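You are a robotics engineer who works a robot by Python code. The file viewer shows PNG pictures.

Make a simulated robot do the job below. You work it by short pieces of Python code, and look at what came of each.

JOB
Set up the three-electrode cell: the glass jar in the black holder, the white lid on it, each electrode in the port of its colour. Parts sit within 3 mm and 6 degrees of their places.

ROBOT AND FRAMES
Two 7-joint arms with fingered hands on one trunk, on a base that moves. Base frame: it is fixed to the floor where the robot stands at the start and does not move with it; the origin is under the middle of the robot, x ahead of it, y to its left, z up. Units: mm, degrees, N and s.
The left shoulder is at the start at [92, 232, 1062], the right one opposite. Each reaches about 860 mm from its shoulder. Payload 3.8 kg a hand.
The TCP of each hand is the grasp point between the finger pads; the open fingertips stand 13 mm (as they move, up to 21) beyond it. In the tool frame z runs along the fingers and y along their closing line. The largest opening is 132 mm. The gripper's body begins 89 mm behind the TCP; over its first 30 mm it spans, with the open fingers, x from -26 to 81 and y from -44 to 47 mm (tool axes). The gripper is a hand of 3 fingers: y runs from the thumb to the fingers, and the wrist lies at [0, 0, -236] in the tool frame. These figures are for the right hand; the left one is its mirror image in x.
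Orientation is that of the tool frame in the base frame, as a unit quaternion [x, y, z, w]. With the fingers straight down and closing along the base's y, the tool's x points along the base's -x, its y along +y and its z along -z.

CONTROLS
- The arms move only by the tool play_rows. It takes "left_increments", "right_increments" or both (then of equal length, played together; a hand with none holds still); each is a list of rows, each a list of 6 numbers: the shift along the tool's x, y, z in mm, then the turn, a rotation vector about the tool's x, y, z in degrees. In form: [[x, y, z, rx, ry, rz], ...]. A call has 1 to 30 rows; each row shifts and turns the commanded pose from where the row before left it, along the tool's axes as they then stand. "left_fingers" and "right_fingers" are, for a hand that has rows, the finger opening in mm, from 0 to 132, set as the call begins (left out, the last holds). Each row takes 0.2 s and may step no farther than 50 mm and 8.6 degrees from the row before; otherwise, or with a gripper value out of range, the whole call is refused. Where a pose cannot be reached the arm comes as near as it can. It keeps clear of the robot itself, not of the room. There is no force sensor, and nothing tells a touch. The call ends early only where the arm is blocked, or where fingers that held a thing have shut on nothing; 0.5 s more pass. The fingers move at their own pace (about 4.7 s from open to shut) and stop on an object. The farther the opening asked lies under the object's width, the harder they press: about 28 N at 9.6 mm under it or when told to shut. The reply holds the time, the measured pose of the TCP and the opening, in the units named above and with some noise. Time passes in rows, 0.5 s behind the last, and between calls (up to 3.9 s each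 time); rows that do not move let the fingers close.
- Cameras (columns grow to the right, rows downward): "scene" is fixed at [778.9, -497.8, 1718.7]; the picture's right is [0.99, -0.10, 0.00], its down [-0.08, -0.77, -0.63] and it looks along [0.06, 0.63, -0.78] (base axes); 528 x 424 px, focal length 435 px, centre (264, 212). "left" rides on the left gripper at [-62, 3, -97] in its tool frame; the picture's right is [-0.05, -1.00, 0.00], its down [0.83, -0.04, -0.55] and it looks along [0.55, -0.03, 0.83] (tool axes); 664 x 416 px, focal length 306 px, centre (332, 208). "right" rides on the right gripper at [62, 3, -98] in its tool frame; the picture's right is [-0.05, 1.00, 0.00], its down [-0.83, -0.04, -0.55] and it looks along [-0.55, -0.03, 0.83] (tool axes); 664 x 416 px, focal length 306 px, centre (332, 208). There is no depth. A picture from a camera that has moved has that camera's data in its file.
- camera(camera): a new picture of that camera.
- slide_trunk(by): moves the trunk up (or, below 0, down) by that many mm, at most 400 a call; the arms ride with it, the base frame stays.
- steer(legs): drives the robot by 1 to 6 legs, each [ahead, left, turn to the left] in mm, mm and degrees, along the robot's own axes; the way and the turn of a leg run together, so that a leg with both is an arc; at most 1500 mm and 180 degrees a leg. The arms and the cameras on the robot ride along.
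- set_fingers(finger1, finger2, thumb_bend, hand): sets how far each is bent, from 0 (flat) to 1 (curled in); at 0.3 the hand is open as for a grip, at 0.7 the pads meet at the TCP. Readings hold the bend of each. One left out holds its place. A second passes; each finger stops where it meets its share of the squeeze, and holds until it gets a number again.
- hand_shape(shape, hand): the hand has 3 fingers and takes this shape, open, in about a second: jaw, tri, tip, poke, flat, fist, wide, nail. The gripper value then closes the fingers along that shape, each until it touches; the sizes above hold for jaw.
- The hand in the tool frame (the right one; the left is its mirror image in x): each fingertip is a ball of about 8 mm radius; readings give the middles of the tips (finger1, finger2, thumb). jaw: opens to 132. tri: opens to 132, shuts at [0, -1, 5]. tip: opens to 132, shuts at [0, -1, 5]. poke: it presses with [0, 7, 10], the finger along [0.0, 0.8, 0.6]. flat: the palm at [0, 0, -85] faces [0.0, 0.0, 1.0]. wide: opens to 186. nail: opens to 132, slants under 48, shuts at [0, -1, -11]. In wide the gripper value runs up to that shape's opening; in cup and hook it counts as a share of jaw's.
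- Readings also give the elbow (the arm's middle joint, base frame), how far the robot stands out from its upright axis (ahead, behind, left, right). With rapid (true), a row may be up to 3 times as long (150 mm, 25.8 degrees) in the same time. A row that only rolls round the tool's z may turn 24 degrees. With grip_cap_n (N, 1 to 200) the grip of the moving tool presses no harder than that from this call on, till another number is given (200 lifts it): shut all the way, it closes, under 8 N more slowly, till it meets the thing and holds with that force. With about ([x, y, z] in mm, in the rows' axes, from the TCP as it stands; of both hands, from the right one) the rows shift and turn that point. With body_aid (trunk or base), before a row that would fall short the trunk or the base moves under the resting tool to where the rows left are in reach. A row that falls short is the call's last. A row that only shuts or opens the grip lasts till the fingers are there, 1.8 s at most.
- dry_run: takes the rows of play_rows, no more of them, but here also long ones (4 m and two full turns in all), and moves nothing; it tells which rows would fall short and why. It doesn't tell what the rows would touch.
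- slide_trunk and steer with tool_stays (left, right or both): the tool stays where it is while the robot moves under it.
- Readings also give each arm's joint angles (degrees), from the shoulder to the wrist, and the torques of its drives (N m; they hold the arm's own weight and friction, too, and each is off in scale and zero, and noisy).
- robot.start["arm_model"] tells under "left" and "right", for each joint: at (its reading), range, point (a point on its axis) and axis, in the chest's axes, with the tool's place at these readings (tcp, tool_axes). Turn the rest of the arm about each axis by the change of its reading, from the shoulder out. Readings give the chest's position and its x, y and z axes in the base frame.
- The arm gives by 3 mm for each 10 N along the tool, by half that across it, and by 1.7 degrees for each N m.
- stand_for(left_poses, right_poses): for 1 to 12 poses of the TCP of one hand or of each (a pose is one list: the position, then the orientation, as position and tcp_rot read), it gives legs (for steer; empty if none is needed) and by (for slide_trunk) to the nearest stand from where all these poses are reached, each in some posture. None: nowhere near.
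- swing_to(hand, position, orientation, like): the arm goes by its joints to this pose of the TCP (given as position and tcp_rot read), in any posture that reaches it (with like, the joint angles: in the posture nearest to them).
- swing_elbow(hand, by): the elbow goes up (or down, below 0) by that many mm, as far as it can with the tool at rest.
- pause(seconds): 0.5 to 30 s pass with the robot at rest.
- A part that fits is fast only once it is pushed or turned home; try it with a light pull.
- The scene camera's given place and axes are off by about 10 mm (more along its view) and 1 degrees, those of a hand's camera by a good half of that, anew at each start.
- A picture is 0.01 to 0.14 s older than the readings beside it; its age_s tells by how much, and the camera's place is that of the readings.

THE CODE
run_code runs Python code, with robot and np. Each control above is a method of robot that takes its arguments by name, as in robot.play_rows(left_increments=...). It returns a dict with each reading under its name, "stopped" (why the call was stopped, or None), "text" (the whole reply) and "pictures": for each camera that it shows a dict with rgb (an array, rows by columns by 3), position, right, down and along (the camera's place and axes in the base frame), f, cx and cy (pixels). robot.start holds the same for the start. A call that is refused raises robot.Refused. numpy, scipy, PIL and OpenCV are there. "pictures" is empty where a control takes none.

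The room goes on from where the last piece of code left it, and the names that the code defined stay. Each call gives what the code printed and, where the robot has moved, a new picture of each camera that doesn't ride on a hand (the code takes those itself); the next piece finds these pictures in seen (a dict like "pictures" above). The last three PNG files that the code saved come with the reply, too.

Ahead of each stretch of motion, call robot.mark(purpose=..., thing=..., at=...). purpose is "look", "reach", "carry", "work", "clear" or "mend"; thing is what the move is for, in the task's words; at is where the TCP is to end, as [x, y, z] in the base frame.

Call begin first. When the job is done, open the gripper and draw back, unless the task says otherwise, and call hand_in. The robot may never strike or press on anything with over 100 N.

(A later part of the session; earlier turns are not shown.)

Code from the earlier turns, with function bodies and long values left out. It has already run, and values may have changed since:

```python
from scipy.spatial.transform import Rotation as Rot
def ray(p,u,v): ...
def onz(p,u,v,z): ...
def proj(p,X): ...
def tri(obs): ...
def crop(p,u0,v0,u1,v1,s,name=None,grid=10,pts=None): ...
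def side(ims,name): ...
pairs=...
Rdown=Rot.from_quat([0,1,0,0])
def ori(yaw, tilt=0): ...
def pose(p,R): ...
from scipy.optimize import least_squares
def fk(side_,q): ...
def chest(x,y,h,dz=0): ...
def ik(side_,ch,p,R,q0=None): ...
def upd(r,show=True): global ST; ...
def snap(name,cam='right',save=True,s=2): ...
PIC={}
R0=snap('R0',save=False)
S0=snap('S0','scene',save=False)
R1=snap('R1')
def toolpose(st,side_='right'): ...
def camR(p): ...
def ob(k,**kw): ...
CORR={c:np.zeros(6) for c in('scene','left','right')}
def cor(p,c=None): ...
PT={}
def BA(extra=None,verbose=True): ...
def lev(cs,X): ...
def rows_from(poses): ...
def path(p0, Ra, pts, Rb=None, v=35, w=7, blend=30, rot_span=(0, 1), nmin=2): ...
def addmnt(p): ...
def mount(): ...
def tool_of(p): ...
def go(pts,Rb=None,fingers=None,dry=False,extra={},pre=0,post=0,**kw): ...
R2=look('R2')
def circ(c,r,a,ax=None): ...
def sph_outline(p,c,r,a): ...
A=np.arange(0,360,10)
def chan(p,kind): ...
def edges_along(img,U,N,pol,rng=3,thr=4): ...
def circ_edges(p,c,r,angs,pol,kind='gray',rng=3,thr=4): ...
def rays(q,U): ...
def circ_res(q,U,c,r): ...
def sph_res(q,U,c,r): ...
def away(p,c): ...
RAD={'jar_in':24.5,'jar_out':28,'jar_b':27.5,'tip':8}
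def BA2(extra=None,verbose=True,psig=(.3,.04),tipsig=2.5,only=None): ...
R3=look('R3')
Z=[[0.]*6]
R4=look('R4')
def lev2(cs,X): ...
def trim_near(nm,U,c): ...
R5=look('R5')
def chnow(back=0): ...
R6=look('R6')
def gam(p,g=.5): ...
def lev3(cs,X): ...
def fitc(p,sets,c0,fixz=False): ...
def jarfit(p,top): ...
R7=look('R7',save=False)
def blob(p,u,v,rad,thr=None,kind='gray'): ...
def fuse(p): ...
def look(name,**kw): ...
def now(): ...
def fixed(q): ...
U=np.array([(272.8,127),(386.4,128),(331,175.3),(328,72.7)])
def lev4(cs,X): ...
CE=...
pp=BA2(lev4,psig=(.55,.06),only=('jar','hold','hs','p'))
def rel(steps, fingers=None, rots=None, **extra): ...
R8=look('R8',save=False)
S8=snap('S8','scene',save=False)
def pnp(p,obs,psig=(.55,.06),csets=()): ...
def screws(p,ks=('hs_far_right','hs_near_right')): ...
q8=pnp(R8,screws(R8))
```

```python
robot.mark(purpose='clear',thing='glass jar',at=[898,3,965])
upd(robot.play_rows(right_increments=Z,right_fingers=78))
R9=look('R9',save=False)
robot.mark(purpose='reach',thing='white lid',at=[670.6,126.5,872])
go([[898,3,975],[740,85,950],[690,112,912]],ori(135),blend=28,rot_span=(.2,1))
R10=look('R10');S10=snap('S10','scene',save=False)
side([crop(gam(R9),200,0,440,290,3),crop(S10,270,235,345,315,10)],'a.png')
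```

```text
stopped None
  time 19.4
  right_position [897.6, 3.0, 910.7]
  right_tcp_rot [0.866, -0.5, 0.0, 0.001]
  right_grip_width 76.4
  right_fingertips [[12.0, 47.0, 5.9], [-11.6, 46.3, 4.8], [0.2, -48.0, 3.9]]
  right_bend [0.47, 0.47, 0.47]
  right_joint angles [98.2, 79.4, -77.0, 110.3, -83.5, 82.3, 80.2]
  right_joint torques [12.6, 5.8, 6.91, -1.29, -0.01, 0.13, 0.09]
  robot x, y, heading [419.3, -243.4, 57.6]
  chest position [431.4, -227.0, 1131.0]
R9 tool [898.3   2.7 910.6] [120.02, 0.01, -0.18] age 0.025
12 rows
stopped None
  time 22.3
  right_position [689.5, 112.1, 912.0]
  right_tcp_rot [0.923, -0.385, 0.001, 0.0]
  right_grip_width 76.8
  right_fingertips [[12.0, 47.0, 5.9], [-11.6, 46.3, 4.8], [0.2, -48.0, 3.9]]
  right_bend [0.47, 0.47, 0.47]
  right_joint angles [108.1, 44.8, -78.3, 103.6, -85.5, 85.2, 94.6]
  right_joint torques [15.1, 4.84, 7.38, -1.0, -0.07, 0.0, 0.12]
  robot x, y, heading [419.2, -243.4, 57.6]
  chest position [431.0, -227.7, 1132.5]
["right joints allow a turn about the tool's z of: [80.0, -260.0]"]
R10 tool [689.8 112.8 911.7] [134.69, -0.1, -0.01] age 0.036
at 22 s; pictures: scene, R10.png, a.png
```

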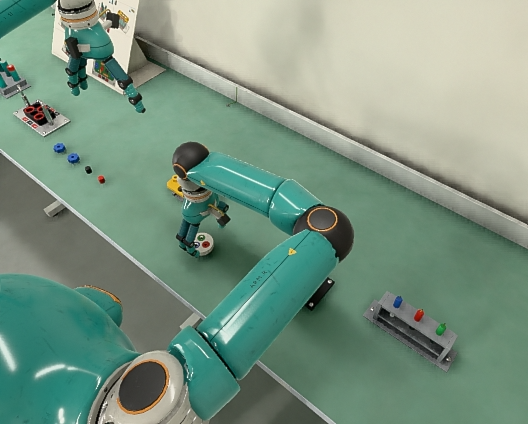

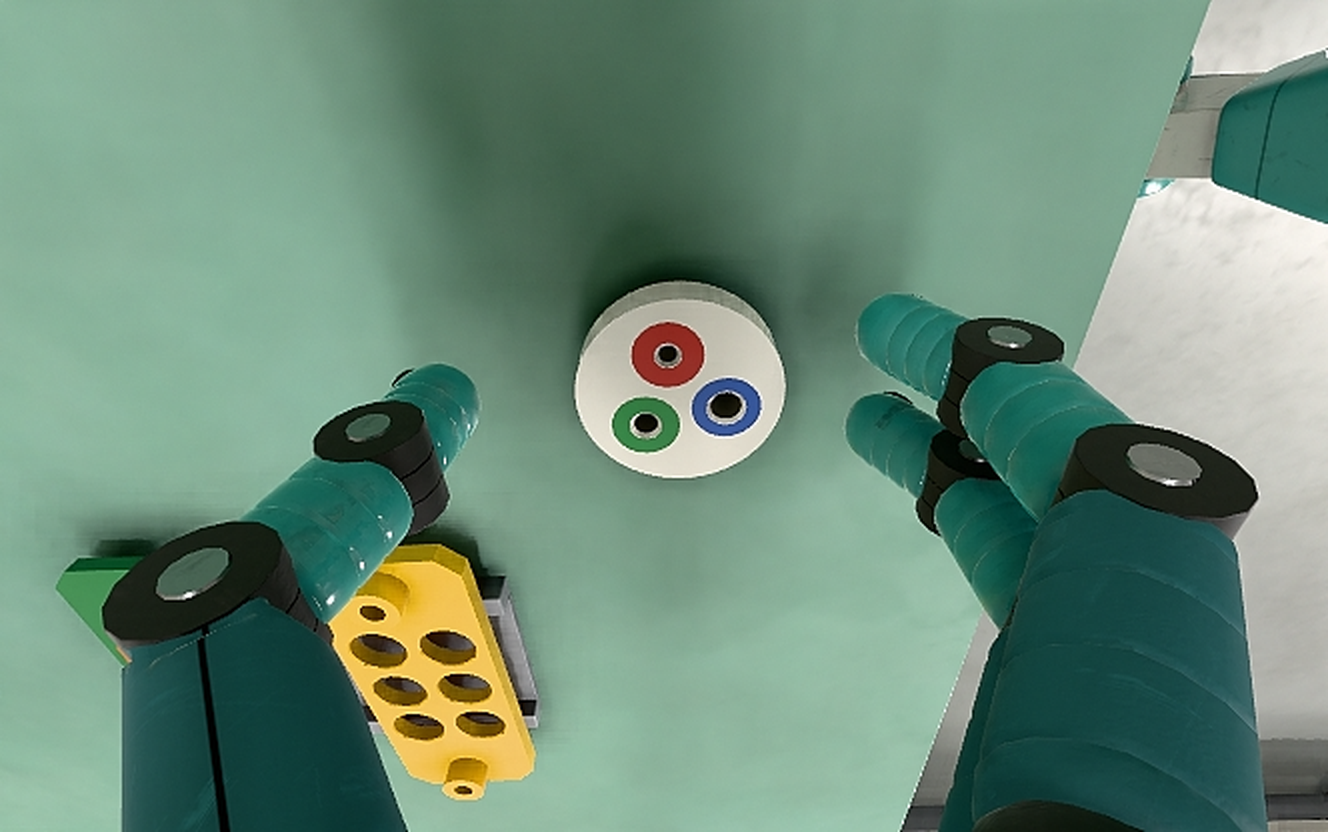

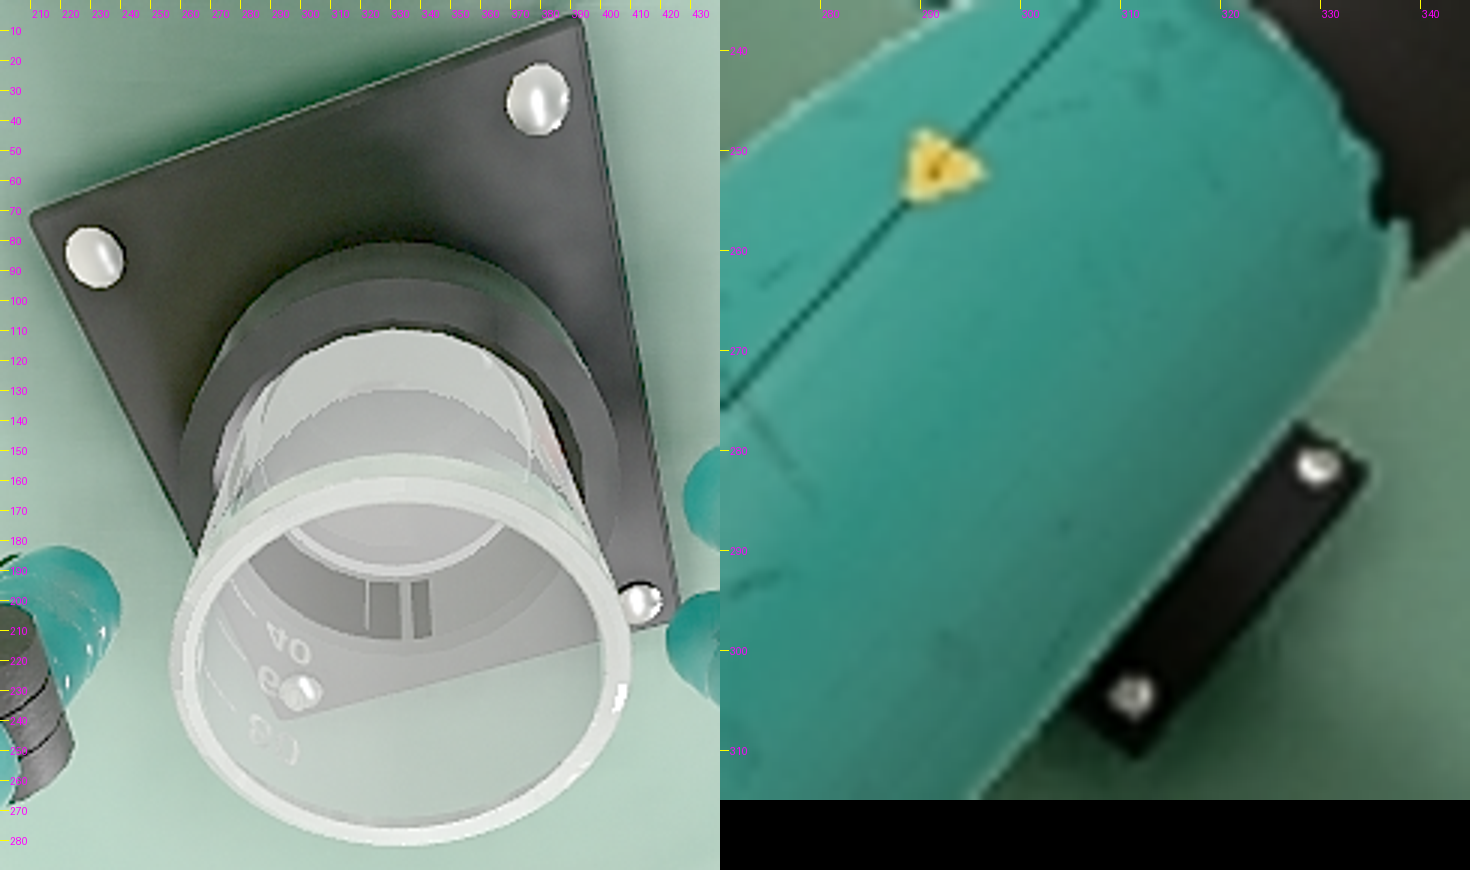

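```python
Lc=np.mean([PT[k] for k in('pb','pg','pr')],0);PT['lidtop']=Lc;PT['lidbot']=Lc-[0,0,10]
RAD.update(lid=29,ring=9.7,cb=5.5,cg=5,cr=4)
pts=[];a=away(R10,Lc)
for k in 'bgr':
    c=PT['p'+k]
    for it in range(2):
        e=circ_edges(R10,c,9.7,np.arange(0,360,15),+1,'min',rng=3-it);c,_=fitc(R10,[(e,9.7)],c,True)
    e2=circ_edges(R10,c,RAD['c'+k],np.arange(0,360,20),-1,'min',rng=1.5)
    CE+=[('R10','p'+k,'ring',e),('R10','p'+k,'c'+k,e2)];pts+=list(e)+list(e2)
e=circ_edges(R10,Lc,29,np.arange(0,360,8),-1,'min',rng=3);CE.append(('R10','lidtop','lid',e));pts+=list(e)
e=circ_edges(R10,PT['lidbot'],29,a+180+np.arange(-50,51,8),-1,'min',rng=3);CE.append(('R10','lidbot','lid',e));pts+=list(e)
ob('yR',R10=(186.2,306.7));ob('yL',R10=(231.9,395.1))
# seated jar
for k,uv in screws(R9).items(): ob(k,R9=uv)
ob('hs_near_left',R9=(413,200.7))
top,_=jarfit(R9,np.array([898.7,2.2,928]));PT['jar2']=top;a=away(R9,top)
j1=circ_edges(R9,top,RAD['jar_out'],a+np.arange(-72,73,8),-1,'r',rng=2);j2=circ_edges(R9,top,RAD['jar_in'],a+180+np.arange(-90,91,8),+1,'r',rng=2)
CE+=[('R9','jar2','jar_out',j1),('R9','jar2','jar_in',j2)]
def lev5(cs,X):
    m=np.mean([X[k] for k in('pb','pg','pr')],0)
    return np.r_[lev4(cs,X),(m-X['lidtop'])/[.3,.3,.2],(X['lidtop']-X['lidbot'])[:2]/.1]
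import time;t0=time.time()
pp=BA2(lev5,psig=(.55,.06),only=('jar','hold','hs','p','lid','y'));print(time.time()-t0)
side([crop(R10,280,130,400,245,8,pts=pts),crop(R9,250,140,420,290,5,pts=list(j1)+list(j2))],'a.png')
q=pp['R6'];Lc=PT['lidtop'];a=away(R6,Lc)+180+np.arange(-90,91,10)
q2=pp['S0'];a2=away(S0,Lc)+180+np.arange(-90,91,10)
side([crop(gam(R6),425,285,480,350,13,pts=list(proj(q,circ(PT['lidbot'],29,a)))+list(proj(q,circ(np.r_[Lc[:2],852],23,a)))),crop(gam(S0),180,225,225,265,16,pts=list(proj(q2,circ(np.r_[Lc[:2],852],23,a2))))],'b.png')
```

```text
jar top [899.1   1.9 929. ] 0.39 bot [897.4   4.2 861.3] 0.48
scene [-3.91, -3.58, 7.51, 0.48, -0.91, 0.65] +- [3.51, 4.04, 2.07, 0.21, 0.18, 0.11]
left [-1.3, 3.93, 7.19, -0.07, 0.22, 0.19] +- [1.37, 2.13, 1.42, 0.3, 0.16, 0.14]
right [-1.77, -0.86, -8.68, -0.37, 0.4, 0.13] +- [0.36, 0.47, 0.86, 0.07, 0.07, 0.08]
cost 70.2 {'jar_in': 23.94, 'jar_out': 27.18, 'jar_b': 27.04, 'tip': 8.13, 'h_in': 29.35, 'h_out': 34.97, 'lid': 29.06, 'ring': 9.68, 'cb': 5.73, 'cg': 4.77, 'cr': 3.8}
hs_near_left [840.2   9.3 859.6] [0.5 0.5 1.1] {'S0': [-0.1, 0.2], 'R0': [-0.0, -0.1], 'R9': [-0.1, 0.1]}
hs_far_left [891.8  60.6 859.7] [0.4 0.5 1.1] {'S0': [0.1, 0.0], 'R0': [0.4, 0.1], 'L1': [0.0, -0.0], 'R6': [-0.2, -0.1], 'R7': [0.2, -0.3]}
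hs_near_right [905.2 -56.3 859.5] [0.4 0.4 1.1] {'S0': [0.0, -0.2], 'R0': [0.4, 0.1], 'R6': [0.1, -0.1], 'R7': [0.0, -0.2], 'R9': [-0.1, 0.1]}
pb [658.8 120.7 872.4] [0.5 0.5 1.1] {'S0': [-0.0, -0.1], 'R0': [-0.1, 0.1], 'L1': [-0.1, 0.1]}
pg [671.7 140.2 872.5] [0.5 0.5 1. ] {'S0': [0.1, -0.0], 'R0': [0.1, 0.2], 'L1': [-0.2, 0.0], 'R6': [-0.2, 0.0]}
pr [682.1 119.3 872.5] [0.4 0.5 1. ] {'S0': [-0.2, 0.1], 'R0': [-0.1, 0.1], 'L1': [-0.1, 0.0], 'R6': [-0.1, -0.0]}
yL [605.2 342.7 880.5] [0.7 0.8 1.1] {'S0': [0.1, 0.2], 'L1': [-0.0, 0.1], 'R10': [-0.1, 0.1]}
yR [694.  255.6 880.8] [0.5 0.6 1.1] {'S0': [0.0, 0.0], 'L1': [-0.1, -0.0], 'R6': [-0.1, 0.1], 'R10': [0.0, -0.1]}
jartop [1129.9  244.2  921.2] [0.6 0.6 1.2] {'S0': [-0.1, 0.1], 'R1': [0.1, 0.6]}
hs_far_right [956.8  -5.1 859.5] [0.4 0.5 1.1] {'S0': [0.2, -0.1], 'R6': [-0.0, 0.1], 'R7': [-0.1, 0.0], 'R9': [0.1, -0.1]}
jarbot [1129.9  244.2  853.4] [0.6 0.6 1.6] {}
holdtop [898.7   2.  882.2] [0.4 0.5 1.1] {}
holdbase [898.6   2.  858.4] [0.4 0.5 1.6] {}
lidtop [670.9 126.7 872.5] [0.5 0.5 1. ] {}
lidbot [670.9 126.7 860.5] [0.5 0.5 1.1] {}
jar2 [898.8   2.3 929. ] [0.5 0.6 1.1] {}
[('R1', 'jar_in', 25, 0.19), ('R1', 'jar_out', 21, 0.19), ('R2', 'jar_in', 24, 0.17), ('R2', 'jar_out', 21, 0.2), ('R2', 'jar_b', 16, 0.14), ('R3', 'jar_in', 24, 0.16), ('R3', 'jar_out', 21, 0.21), ('R3', 'jar_b', 16, 0.12), ('R6', 'h_in', 16, 0.33), ('R6', 'h_out', 17, 0.13), ('R0', 'h_out', 24, 0.15), ('R7', 'h_out', 3, 0.27), ('R7', 'h_in', 3, 0.13), ('R6', 'h_out', 3, 0.22), ('R6', 'h_in', 2, 0.39), ('R10', 'ring', 24, 0.18), ('R10', 'cb', 18, 0.26), ('R10', 'ring', 24, 0.15), ('R10', 'cg', 18, 0.26), ('R10', 'ring', 24, 0.15), ('R10', 'cr', 18, 0.16), ('R10', 'lid', 43, 0.44), ('R10', 'lid', 13, 0.1), ('R9', 'jar_out', 19, 0.26), ('R9',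 'jar_in', 21, 0.2)]
{'L0': [0.02, 0.25, 0.08, -0.02, 0.01, -0.01], 'L1': [-0.05, -0.18, -0.05, 0.02, -0.0, 0.01], 'R0': [0.54, 0.84, -0.16, -0.08, 0.08, 0.03], 'R1': [-0.14, -0.21, -0.29, 0.01, -0.01, 0.01], 'R10': [0.61, -0.13, -0.03, -0.0, 0.02, 0.01], 'R2': [-0.19, -0.36, 0.08, 0.0, 0.0, 0.0], 'R3': [0.42, 0.63, 0.17, 0.0, -0.01, -0.01], 'R6': [0.56, -0.06, 0.3, 0.01, 0.01, 0.01], 'R7': [-0.34, -0.7, -0.28, 0.04, -0.0, -0.01], 'R9': [-0.12, 0.24, 0.3, -0.01, -0.03, -0.0]}
2.703662872314453
at 22 s; pictures: a.png, b.png
```

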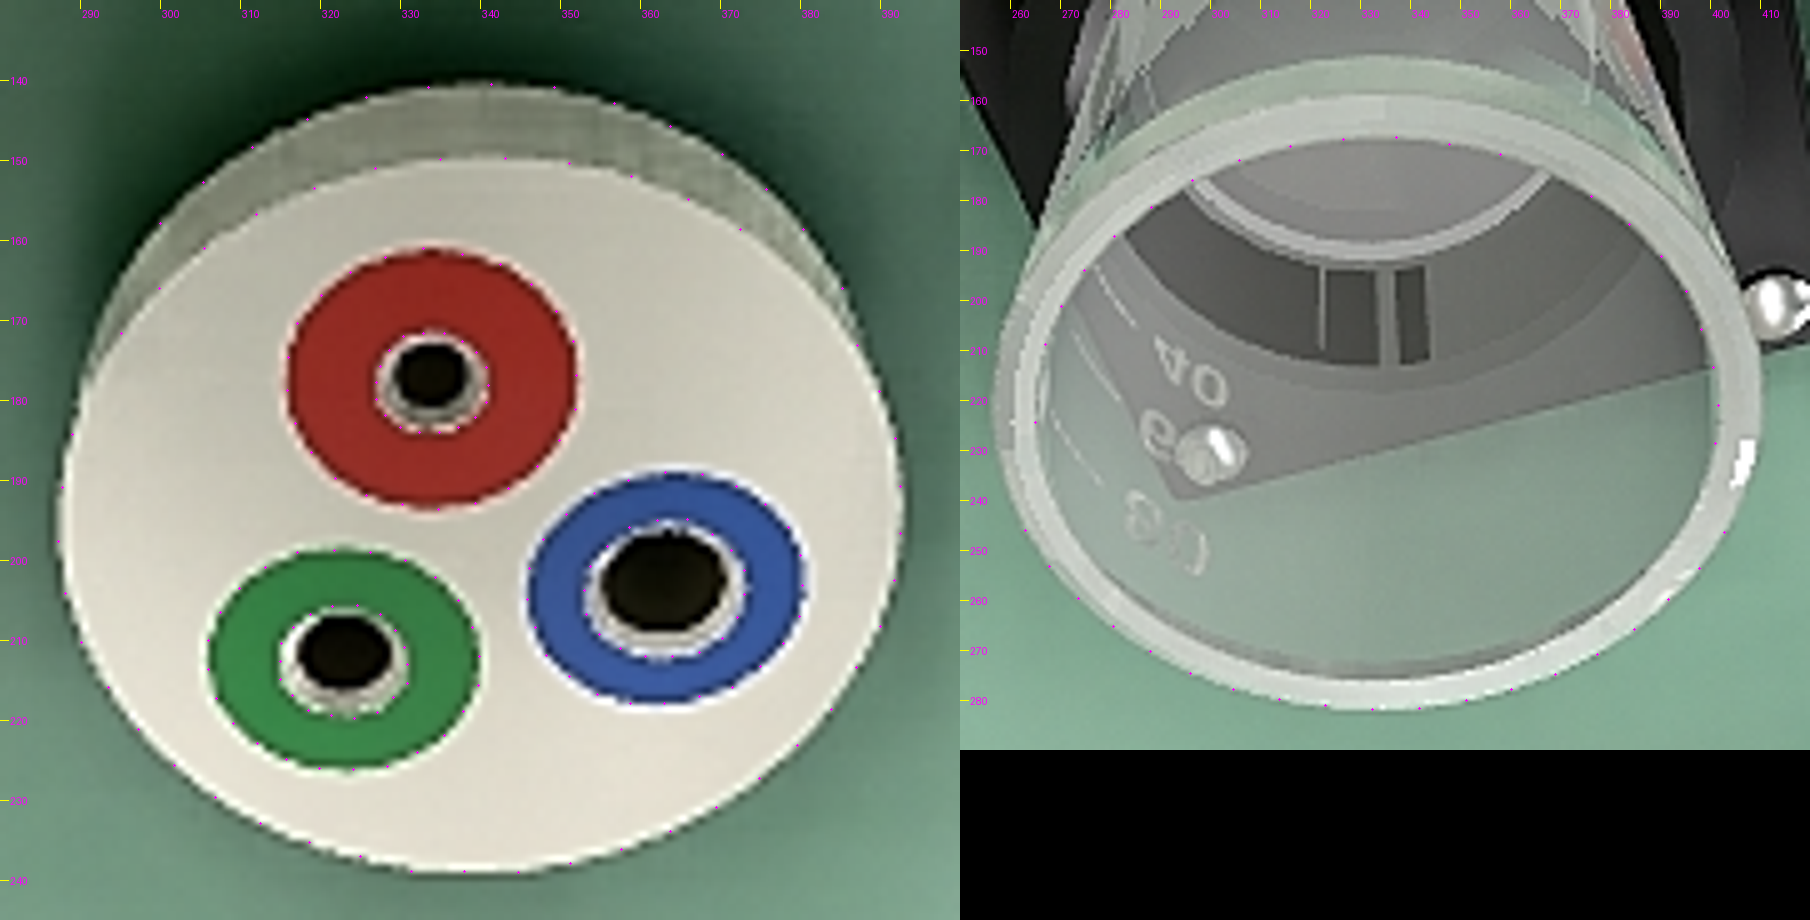

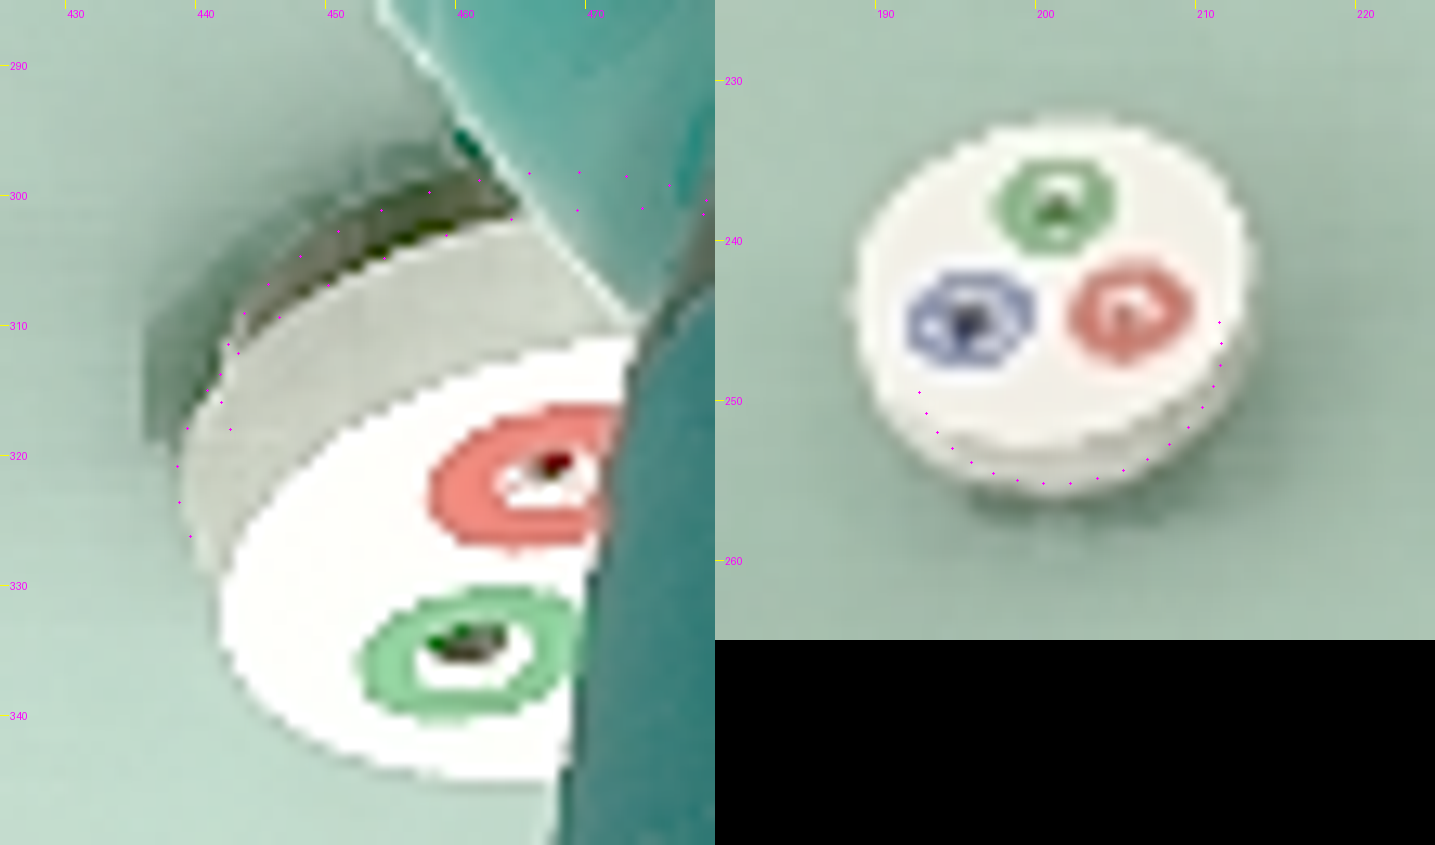

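```python
robot.mark(purpose='reach',thing='white lid',at=[671,127,872])
go([[671.2,127,892],[671.2,127,872]],ori(135),v=16,blend=12)
R11=look('R11',save=False)
upd(robot.play_rows(right_increments=Z,right_fingers=0,grip_cap_n=18))
R12=look('R12',save=False)
side([crop(R11,200,110,470,270,3),crop(R12,200,110,470,270,3)],'a.png')
```

```text
4 rows
stopped None
  time 23.5
  right_position [670.9, 128.2, 871.4]
  right_tcp_rot [0.925, -0.381, -0.001, 0.0]
  right_grip_width 76.8
  right_fingertips [[12.0, 47.0, 5.9], [-11.6, 46.3, 4.8], [0.2, -48.0, 3.9]]
  right_bend [0.47, 0.47, 0.47]
  right_joint angles [105.4, 39.4, -80.6, 99.8, -89.5, 82.4, 95.0]
  right_joint torques [15.67, 4.89, 7.04, -0.43, -0.07, 0.03, 0.12]
  robot x, y, heading [419.3, -243.4, 57.6]
  chest position [431.0, -227.5, 1132.5]
["right joints allow a turn about the tool's z of: [70.0, -260.0]"]
R11 tool [671.5 127.5 871.2] [135.23, 0.06, -0.06] age 0.05
stopped None
  time 25.3
  right_position [671.0, 128.1, 871.4]
  right_tcp_rot [0.925, -0.381, -0.001, 0.0]
  right_grip_width 50.9
  right_fingertips [[12.3, 32.9, 5.3], [-12.0, 33.6, 4.8], [-0.6, -33.1, 4.1]]
  right_bend [0.55, 0.55, 0.55]
  right_joint angles [105.4, 39.4, -80.6, 99.9, -89.5, 82.4, 95.0]
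  right_joint torques [15.99, 4.4, 7.38, -0.65, -0.04, 0.07, 0.11]
  robot x, y, heading [419.3, -243.4, 57.6]
  chest position [431.0, -227.5, 1132.4]
R12 tool [671.6 127.4 871.2] [135.23, 0.06, -0.04] age 0.047
at 25 s; pictures: scene, a.png
```

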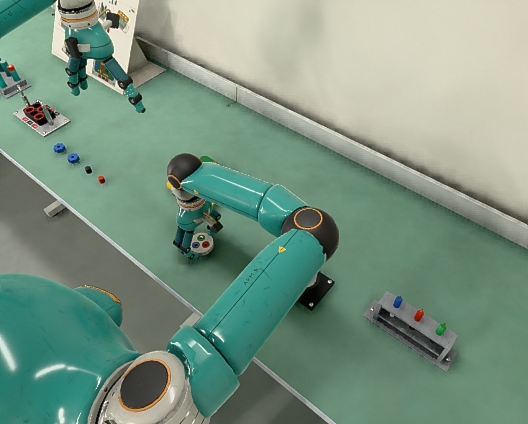

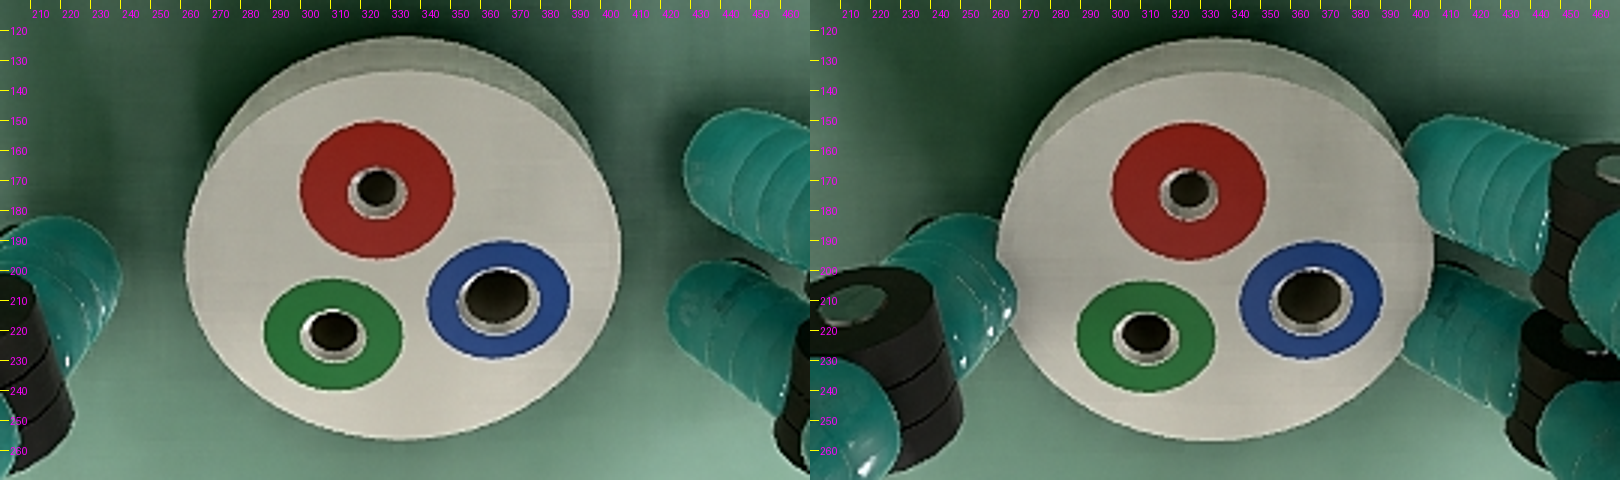

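```python
def lid_edges(p,P3,Lc,rng=5):
    out={}
    for k in 'bgr':
        c=P3[k]
        for it in range(2):
            e=circ_edges(p,c,RAD['ring'],np.arange(0,360,12),+1,'min',rng=rng if it==0 else 2);c,_=fitc(p,[(e,RAD['ring'])],c,True)
        out[k]=(e,c)
    c=np.mean([out[k][1] for k in 'bgr'],0);a=away(p,c)
    out['l']=(circ_edges(p,c,RAD['lid'],a+np.r_[np.arange(-50,51,8),np.arange(135,226,8)],-1,'min',rng=2),c)
    return out
o=lid_edges(R11,{k:PT['p'+k] for k in 'bgr'},PT['lidtop'])
CE+=[('R11','p'+k,'ring',o[k][0]) for k in 'bgr']+[('R11','lidtop','lid',o['l'][0])]
pp=BA2(lev5,psig=(.55,.06),verbose=False);print({k:PT[k].round(2).tolist() for k in('lidtop','jar2','holdtop')})
LP={k:(PT['p'+k]-PT['lidtop'])*[1,1,0] for k in 'bgr'};print(LP)
def lidfit(p,c0,yaw0=0,rng=5,tilt_sig=5):
    Rz=Rot.from_euler('z',yaw0,degrees=True)
    o=lid_edges(p,{k:c0+Rz.apply(LP[k]) for k in 'bgr'},c0,rng);q=cor(p)
    def f(x):
        R=Rot.from_rotvec(np.r_[x[3:5],0],degrees=True)*Rot.from_euler('z',x[5],degrees=True);Ri=R.inv()
        ql=dict(q);ql.update(position=Ri.apply(q['position']-x[:3]),right=Ri.apply(q['right']),down=Ri.apply(q['down']),along=Ri.apply(q['along']))
        return np.concatenate([circ_res(ql,o[k][0],LP[k],RAD['ring']) for k in 'bgr']+[circ_res(ql,o['l'][0],np.zeros(3),RAD['lid']),x[3:5]/tilt_sig])
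    s=least_squares(f,np.r_[o['l'][1],0,0,yaw0],loss='soft_l1',f_scale=.4)
    print('lid',s.x[:3].round(2).tolist(),'tilt',s.x[3:5].round(2).tolist(),'yaw',round(s.x[5],2),'rms',round(float(np.sqrt(np.mean(s.fun**2))),2));return s.x
x=lidfit(R11,PT['lidtop']);x=lidfit(R12,PT['lidtop']);t,R=tool_of(R12);lid_in=R.inv().apply(x[:3]-t);print(lid_in)
tgt=PT['jar2']+[0,0,12]-ori(135).apply(lid_in);print(tgt)
robot.mark(purpose='carry',thing='white lid',at=[float(v) for v in tgt])
go([[675,125,930],[810,50,975],tgt+[0,0,34],tgt+[0,0,17]],ori(135),blend=40)
R13=look('R13');S13=snap('S13','scene',save=False)
crop(S13,270,220,345,315,8,'a.png')
```

```text
scene [-4.15, -3.79, 7.73, 0.48, -0.89, 0.65] +- [3.5, 4.04, 2.03, 0.21, 0.18, 0.11]
left [-1.23, 3.83, 6.96, -0.08, 0.21, 0.2] +- [1.36, 2.11, 1.4, 0.3, 0.16, 0.14]
right [-1.7, -0.58, -8.71, -0.37, 0.39, 0.13] +- [0.35, 0.47, 0.84, 0.07, 0.07, 0.07]
cost 76.9 {'jar_in': 23.94, 'jar_out': 27.18, 'jar_b': 27.05, 'tip': 8.1, 'h_in': 29.33, 'h_out': 34.95, 'lid': 29.01, 'ring': 9.68, 'cb': 5.72, 'cg': 4.76, 'cr': 3.79}
{'lidtop': [671.0, 126.86, 872.66], 'jar2': [898.73, 2.52, 929.16], 'holdtop': [898.68, 2.19, 882.48]}
{'b': array([-12.1,  -6. ,   0. ]), 'g': array([ 0.8, 13.5,  0. ]), 'r': array([11.2, -7.4,  0. ])}
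lid [671.41, 127.02, 872.71] tilt [-0.09, -0.05] yaw 0.05 rms 0.18
lid [671.35, 126.62, 872.97] tilt [0.16, -0.49] yaw 0.4 rms 0.18
[ 0.4  0.8 -1.8]
[899.    3.3 939.4]
12 rows
stopped None
  time 28.2
  right_position [898.2, 1.5, 956.1]
  right_tcp_rot [0.925, -0.381, -0.001, 0.0]
  right_grip_width 50.1
  right_fingertips [[12.3, 32.9, 5.3], [-12.0, 33.6, 4.8], [0.0, -34.5, 4.4]]
  right_bend [0.55, 0.55, 0.55]
  right_joint angles [100.7, 80.7, -72.5, 109.8, -79.8, 88.1, 64.3]
  right_joint torques [12.44, 5.72, 7.13, -1.26, -0.08, 0.1, 0.08]
  robot x, y, heading [419.2, -243.4, 57.6]
  chest position [431.1, -227.2, 1132.0]
["right joints allow a turn about the tool's z of: [110.0, -230.0]"]
R13 tool [898.5   2.  955.9] [135.17, 0.07, -0.0] age 0.025
at 28 s; pictures: scene, R13.png, a.png
```

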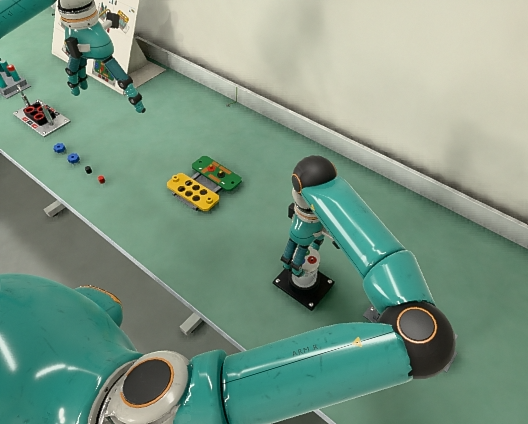

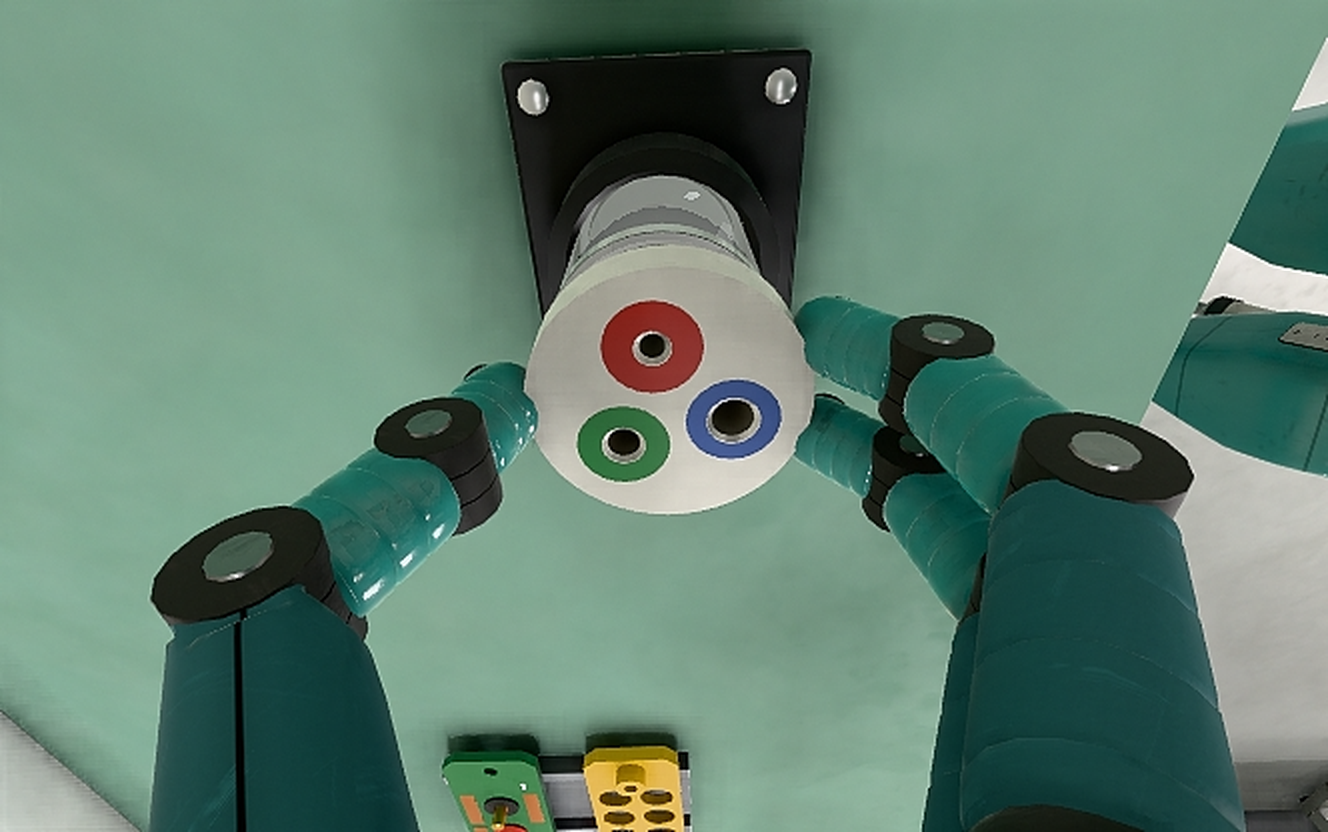

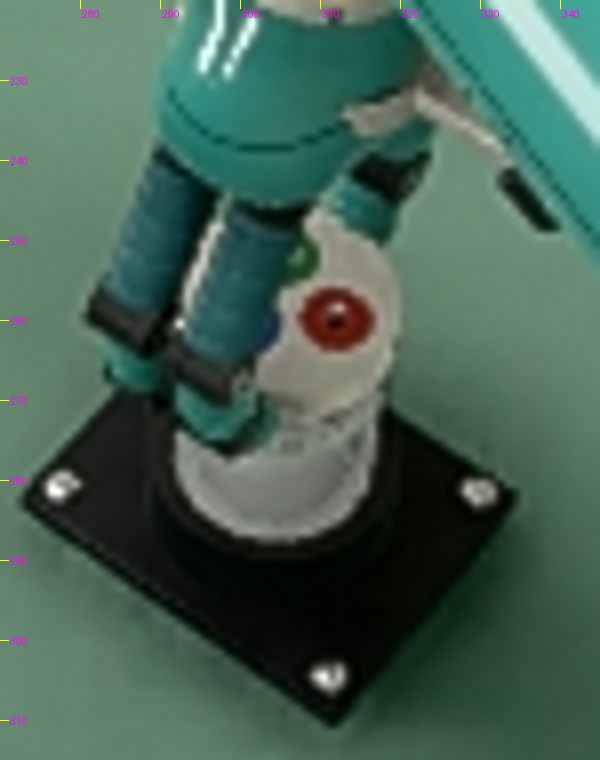

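```python
G=gam(R13);a=away(R13,PT['holdtop'])+180
eb=circ_edges(G,PT['holdbase'],RAD['h_out'],a+np.arange(-50,51,6),-1,'g',rng=2.5,thr=2)
q13=pnp(R13,screws(R13),csets=[(eb,PT['holdbase'],RAD['h_out'])])
t,R=tool_of(R13);x=lidfit(q13,t+R.apply(lid_in));print('jar',PT['jar2'],'delta',(PT['jar2']+[0,0,12]-x[:3]).round(2).tolist())
pts=list(proj(q13,circ(PT['jar2'],RAD['jar_out'],A)))+list(proj(q13,circ(PT['jar2'],RAD['jar_in'],A)))+list(eb)+[proj(q13,PT[k]) for k in PT]
qs=cor(S13)
side([crop(R13,265,55,400,165,8,pts=pts),crop(R13,215,360,350,416,6,pts=pts)],'a.png')
crop(S13,285,240,330,295,14,'b.png',pts=list(proj(qs,circ(x[:3],29,A)))+list(proj(qs,circ(x[:3]+LP['r'],9.7,A[::3]))))
```

```text
pnp [-0.11, 0.22, -0.27, -0.0, 0.0, -0.02] cost 1.5
lid [898.45, 1.36, 957.87] tilt [0.81, -0.22] yaw 0.4 rms 0.21
jar [898.7   2.5 929.2] delta [0.27, 1.15, -16.72]
at 28 s; pictures: a.png, b.png
```

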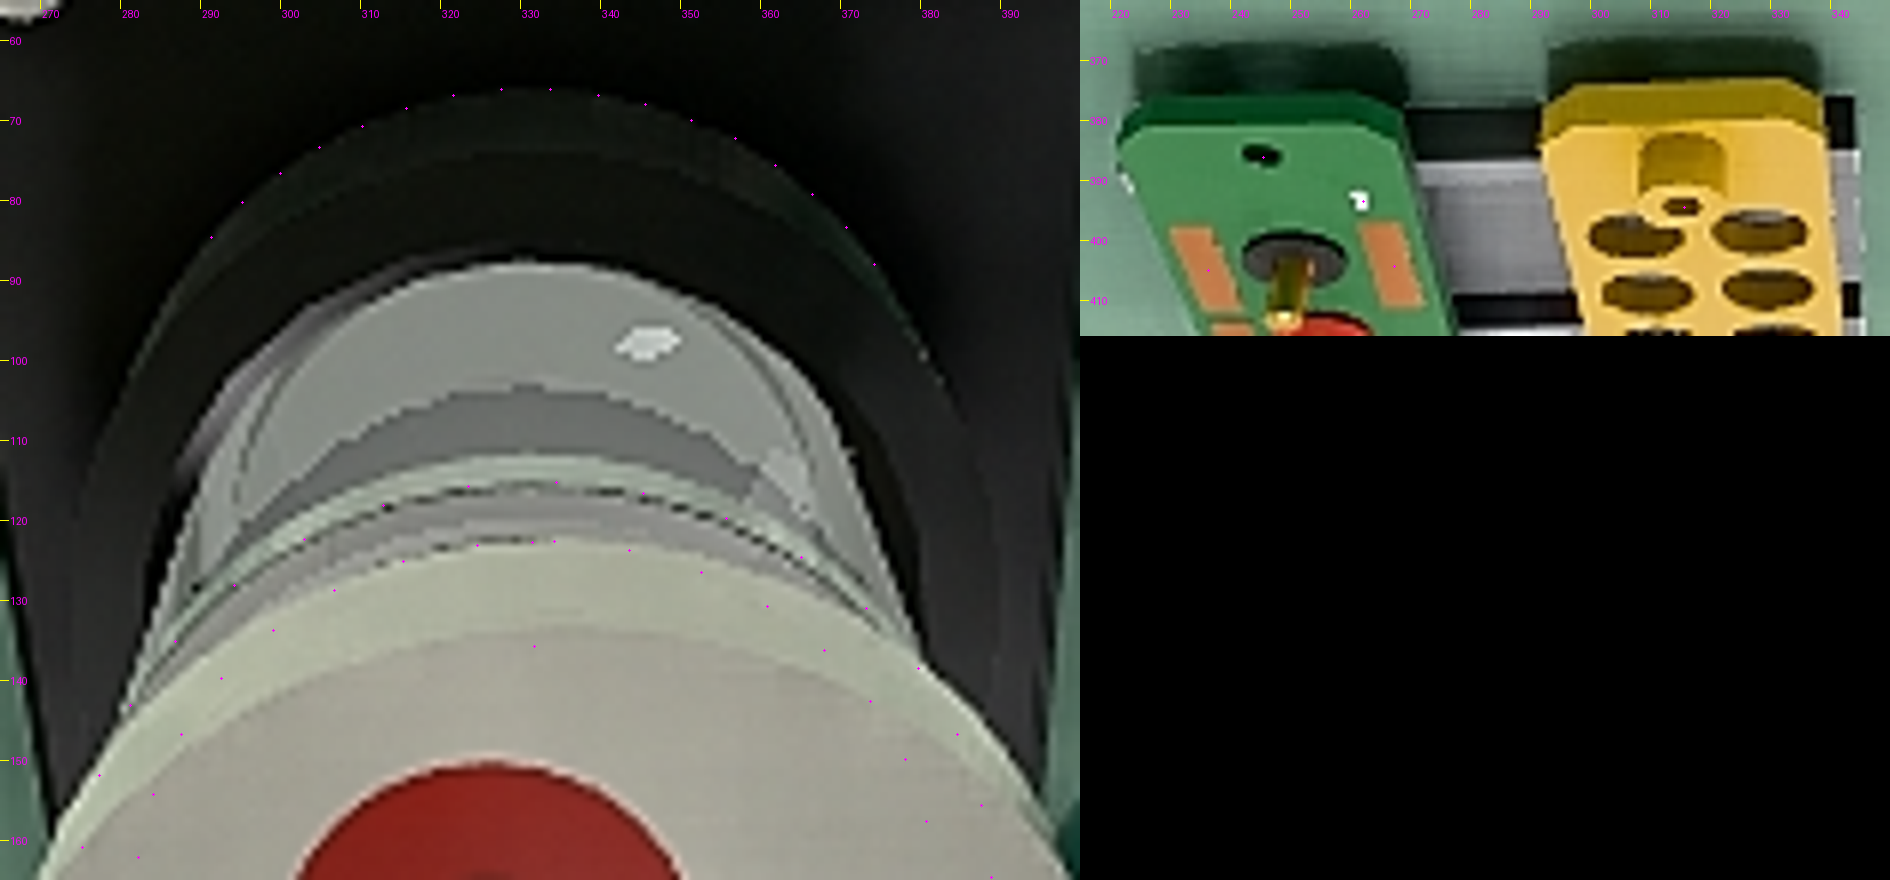

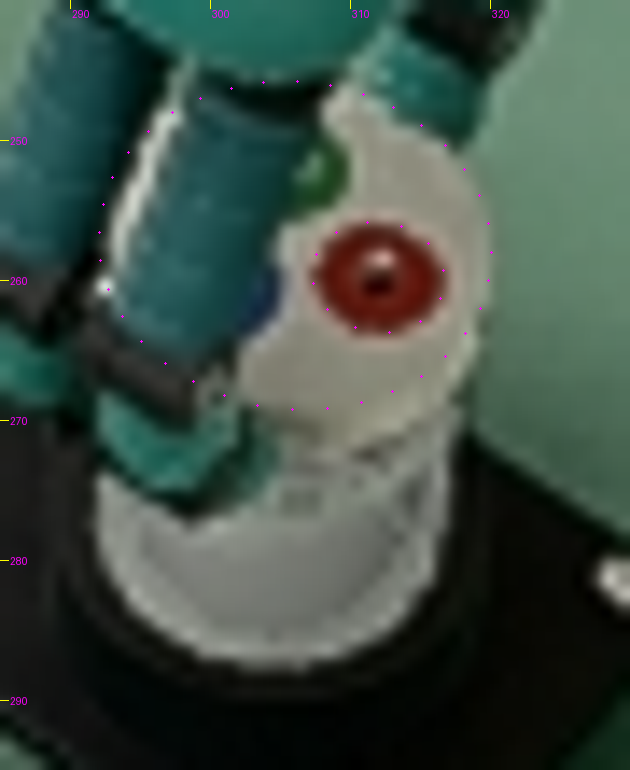

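```python
rel([[.25,.9,-2],[0,0,-4],[0,0,-3.5],[0,0,-4],[0,0,-3.5],[0,0,-2.5]])
R14=look('R14',save=False);S14=snap('S14','scene',save=False)
def locate(p):
    G=gam(p);a=away(p,PT['holdtop'])+180
    q=pnp(p,screws(p))
    return q
q14=locate(R14);t,R=tool_of(R14);x=lidfit(q14,t+R.apply(lid_in));print('delta',(PT['jar2']+[0,0,12]-x[:3]).round(2).tolist())
side([crop(R14,220,20,450,280,3),crop(S14,270,220,345,315,8)],'a.png')
```

```text
stopped None
  time 29.7
  right_position [899.1, 3.7, 940.2]
  right_tcp_rot [0.925, -0.381, -0.001, 0.0]
  right_grip_width 50.2
  right_fingertips [[12.3, 32.9, 5.3], [-12.0, 33.6, 4.8], [0.2, -33.0, 3.9]]
  right_bend [0.55, 0.55, 0.55]
  right_joint angles [98.9, 79.9, -73.1, 109.7, -81.4, 86.4, 64.4]
  right_joint torques [10.66, 4.46, 5.62, -1.51, -0.1, -0.12, 0.06]
  robot x, y, heading [419.2, -243.4, 57.6]
  chest position [430.7, -227.7, 1132.1]
R14 tool [899.2   4.1 940.3] [135.22, 0.1, -0.04] age 0.038
pnp [0.28, -0.37, 0.14, 0.01, 0.02, -0.01] cost 0.8
lid [898.97, 3.12, 941.93] tilt [-0.11, -0.26] yaw 0.55 rms 0.29
delta [-0.24, -0.6, -0.77]
at 30 s; pictures: scene, a.png
```

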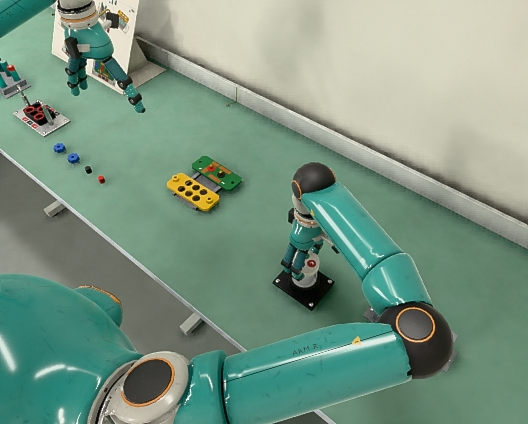

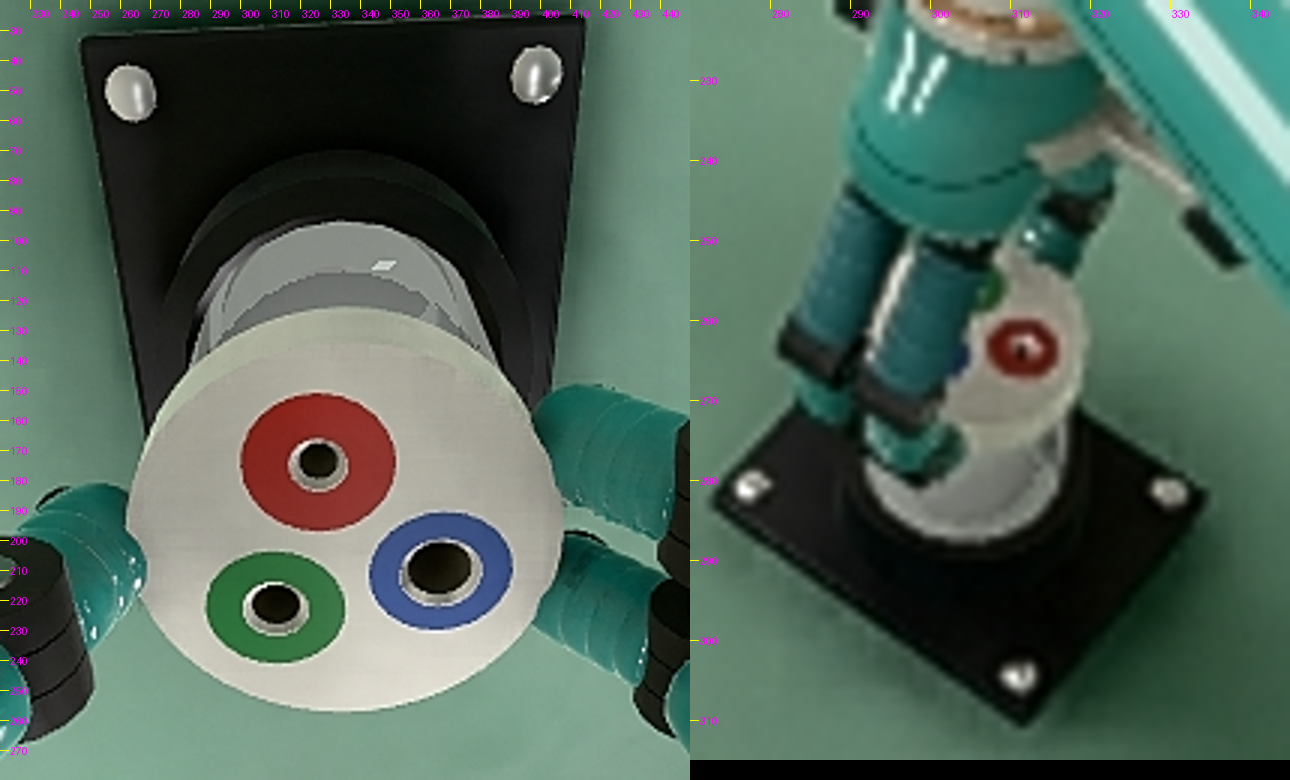

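```python
robot.mark(purpose='work',thing='white lid',at=[899,3.5,940])
rel([[-.1,-.3,-2],[0,-.1,-2]])
R15=look('R15',save=False)
q15=locate(R15);t,R=tool_of(R15);x=lidfit(q15,t+R.apply(lid_in));print('delta',(PT['jar2']+[0,0,12]-x[:3]).round(2).tolist())
crop(R15,220,20,450,280,3,'a.png')
```

```text
stopped None
  time 30.5
  right_position [899.1, 3.3, 939.1]
  right_tcp_rot [0.925, -0.38, -0.001, 0.0]
  right_grip_width 50.0
  right_fingertips [[12.3, 32.9, 5.3], [-12.0, 33.6, 4.8], [0.2, -33.0, 3.9]]
  right_bend [0.55, 0.55, 0.55]
  right_joint angles [98.7, 79.8, -73.1, 109.5, -81.5, 86.3, 64.2]
  right_joint torques [7.44, 4.07, 3.51, -1.52, -0.39, -0.4, 0.04]
  robot x, y, heading [419.3, -243.4, 57.6]
  chest position [429.8, -227.6, 1131.7]
R15 tool [899.2   3.9 939. ] [135.34, 0.13, 0.03] age 0.02
pnp [0.15, -0.16, 0.07, 0.0, 0.01, -0.0] cost 0.2
lid [899.04, 3.11, 941.68] tilt [0.09, -0.19] yaw 0.55 rms 0.25
delta [-0.31, -0.59, -0.52]
at 30 s; pictures: scene, a.png
```

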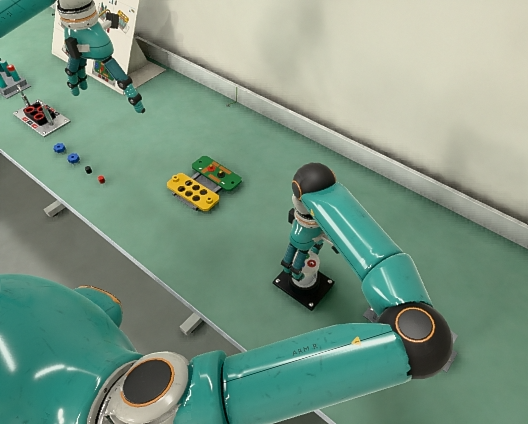

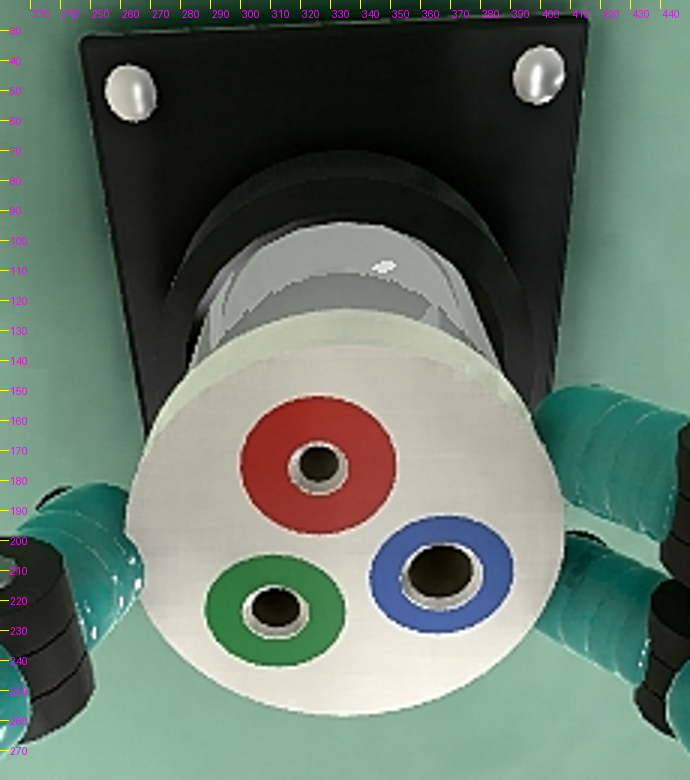

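```python
qs=pp['S0'];qr=pp['R0']
for k,(a,b) in dict(bt=pairs['bluetop'],rt=pairs['redtop'],bb=((396.6,305),(390.3,383.3)),rb=((417.3,318.6),(372.4,392.2)),gb=((439.2,332.4),(355.8,401)),bpin=((400.3,296.2),(393.8,406.3)),rpin=((422.6,309.3),(375,415.5)),
  top_nl=((378,303),(393,374)),top_nr=((448.5,349),(338.5,403))).items():
    print(k,*tri([(qs,*a),(qr,*b)]))
print(onz(qs,443.2,326,949))
side([crop(gam(R0,.7),325,335,415,416,11),crop(gam(S0,.7),380,285,455,355,11)],'a.png')
```

```text
bt [1064.7 -108.6  949.7] [array([0. , 0.1]), array([0.1, 0. ])]
rt [1096.7 -140.8  950. ] [array([0. , 0.2]), array([0.2, 0.1])]
bb [1065.2 -108.5  921.9] [array([0. , 0.2]), array([0.2, 0.1])]
rb [1096.7 -141.1  921.7] [array([0. , 0.1]), array([0.1, 0. ])]
gb [1128.6 -173.2  922.3] [array([-0., -0.]), array([-0., -0.])]
bpin [1063.5 -109.5  961.1] [array([-0., -0.]), array([-0., -0.])]
rpin [1096.6 -141.2  961.3] [array([0., 0.]), array([0., 0.])]
top_nl [1027.9 -104.3  925.3] [array([0.1, 1.4]), array([1.4, 0.7])]
top_nr [1133.8 -207.2  922.9] [array([0. , 0.2]), array([0.1, 0.1])]
[1128.5 -172.6  949. ]
at 30 s; pictures: a.png
```

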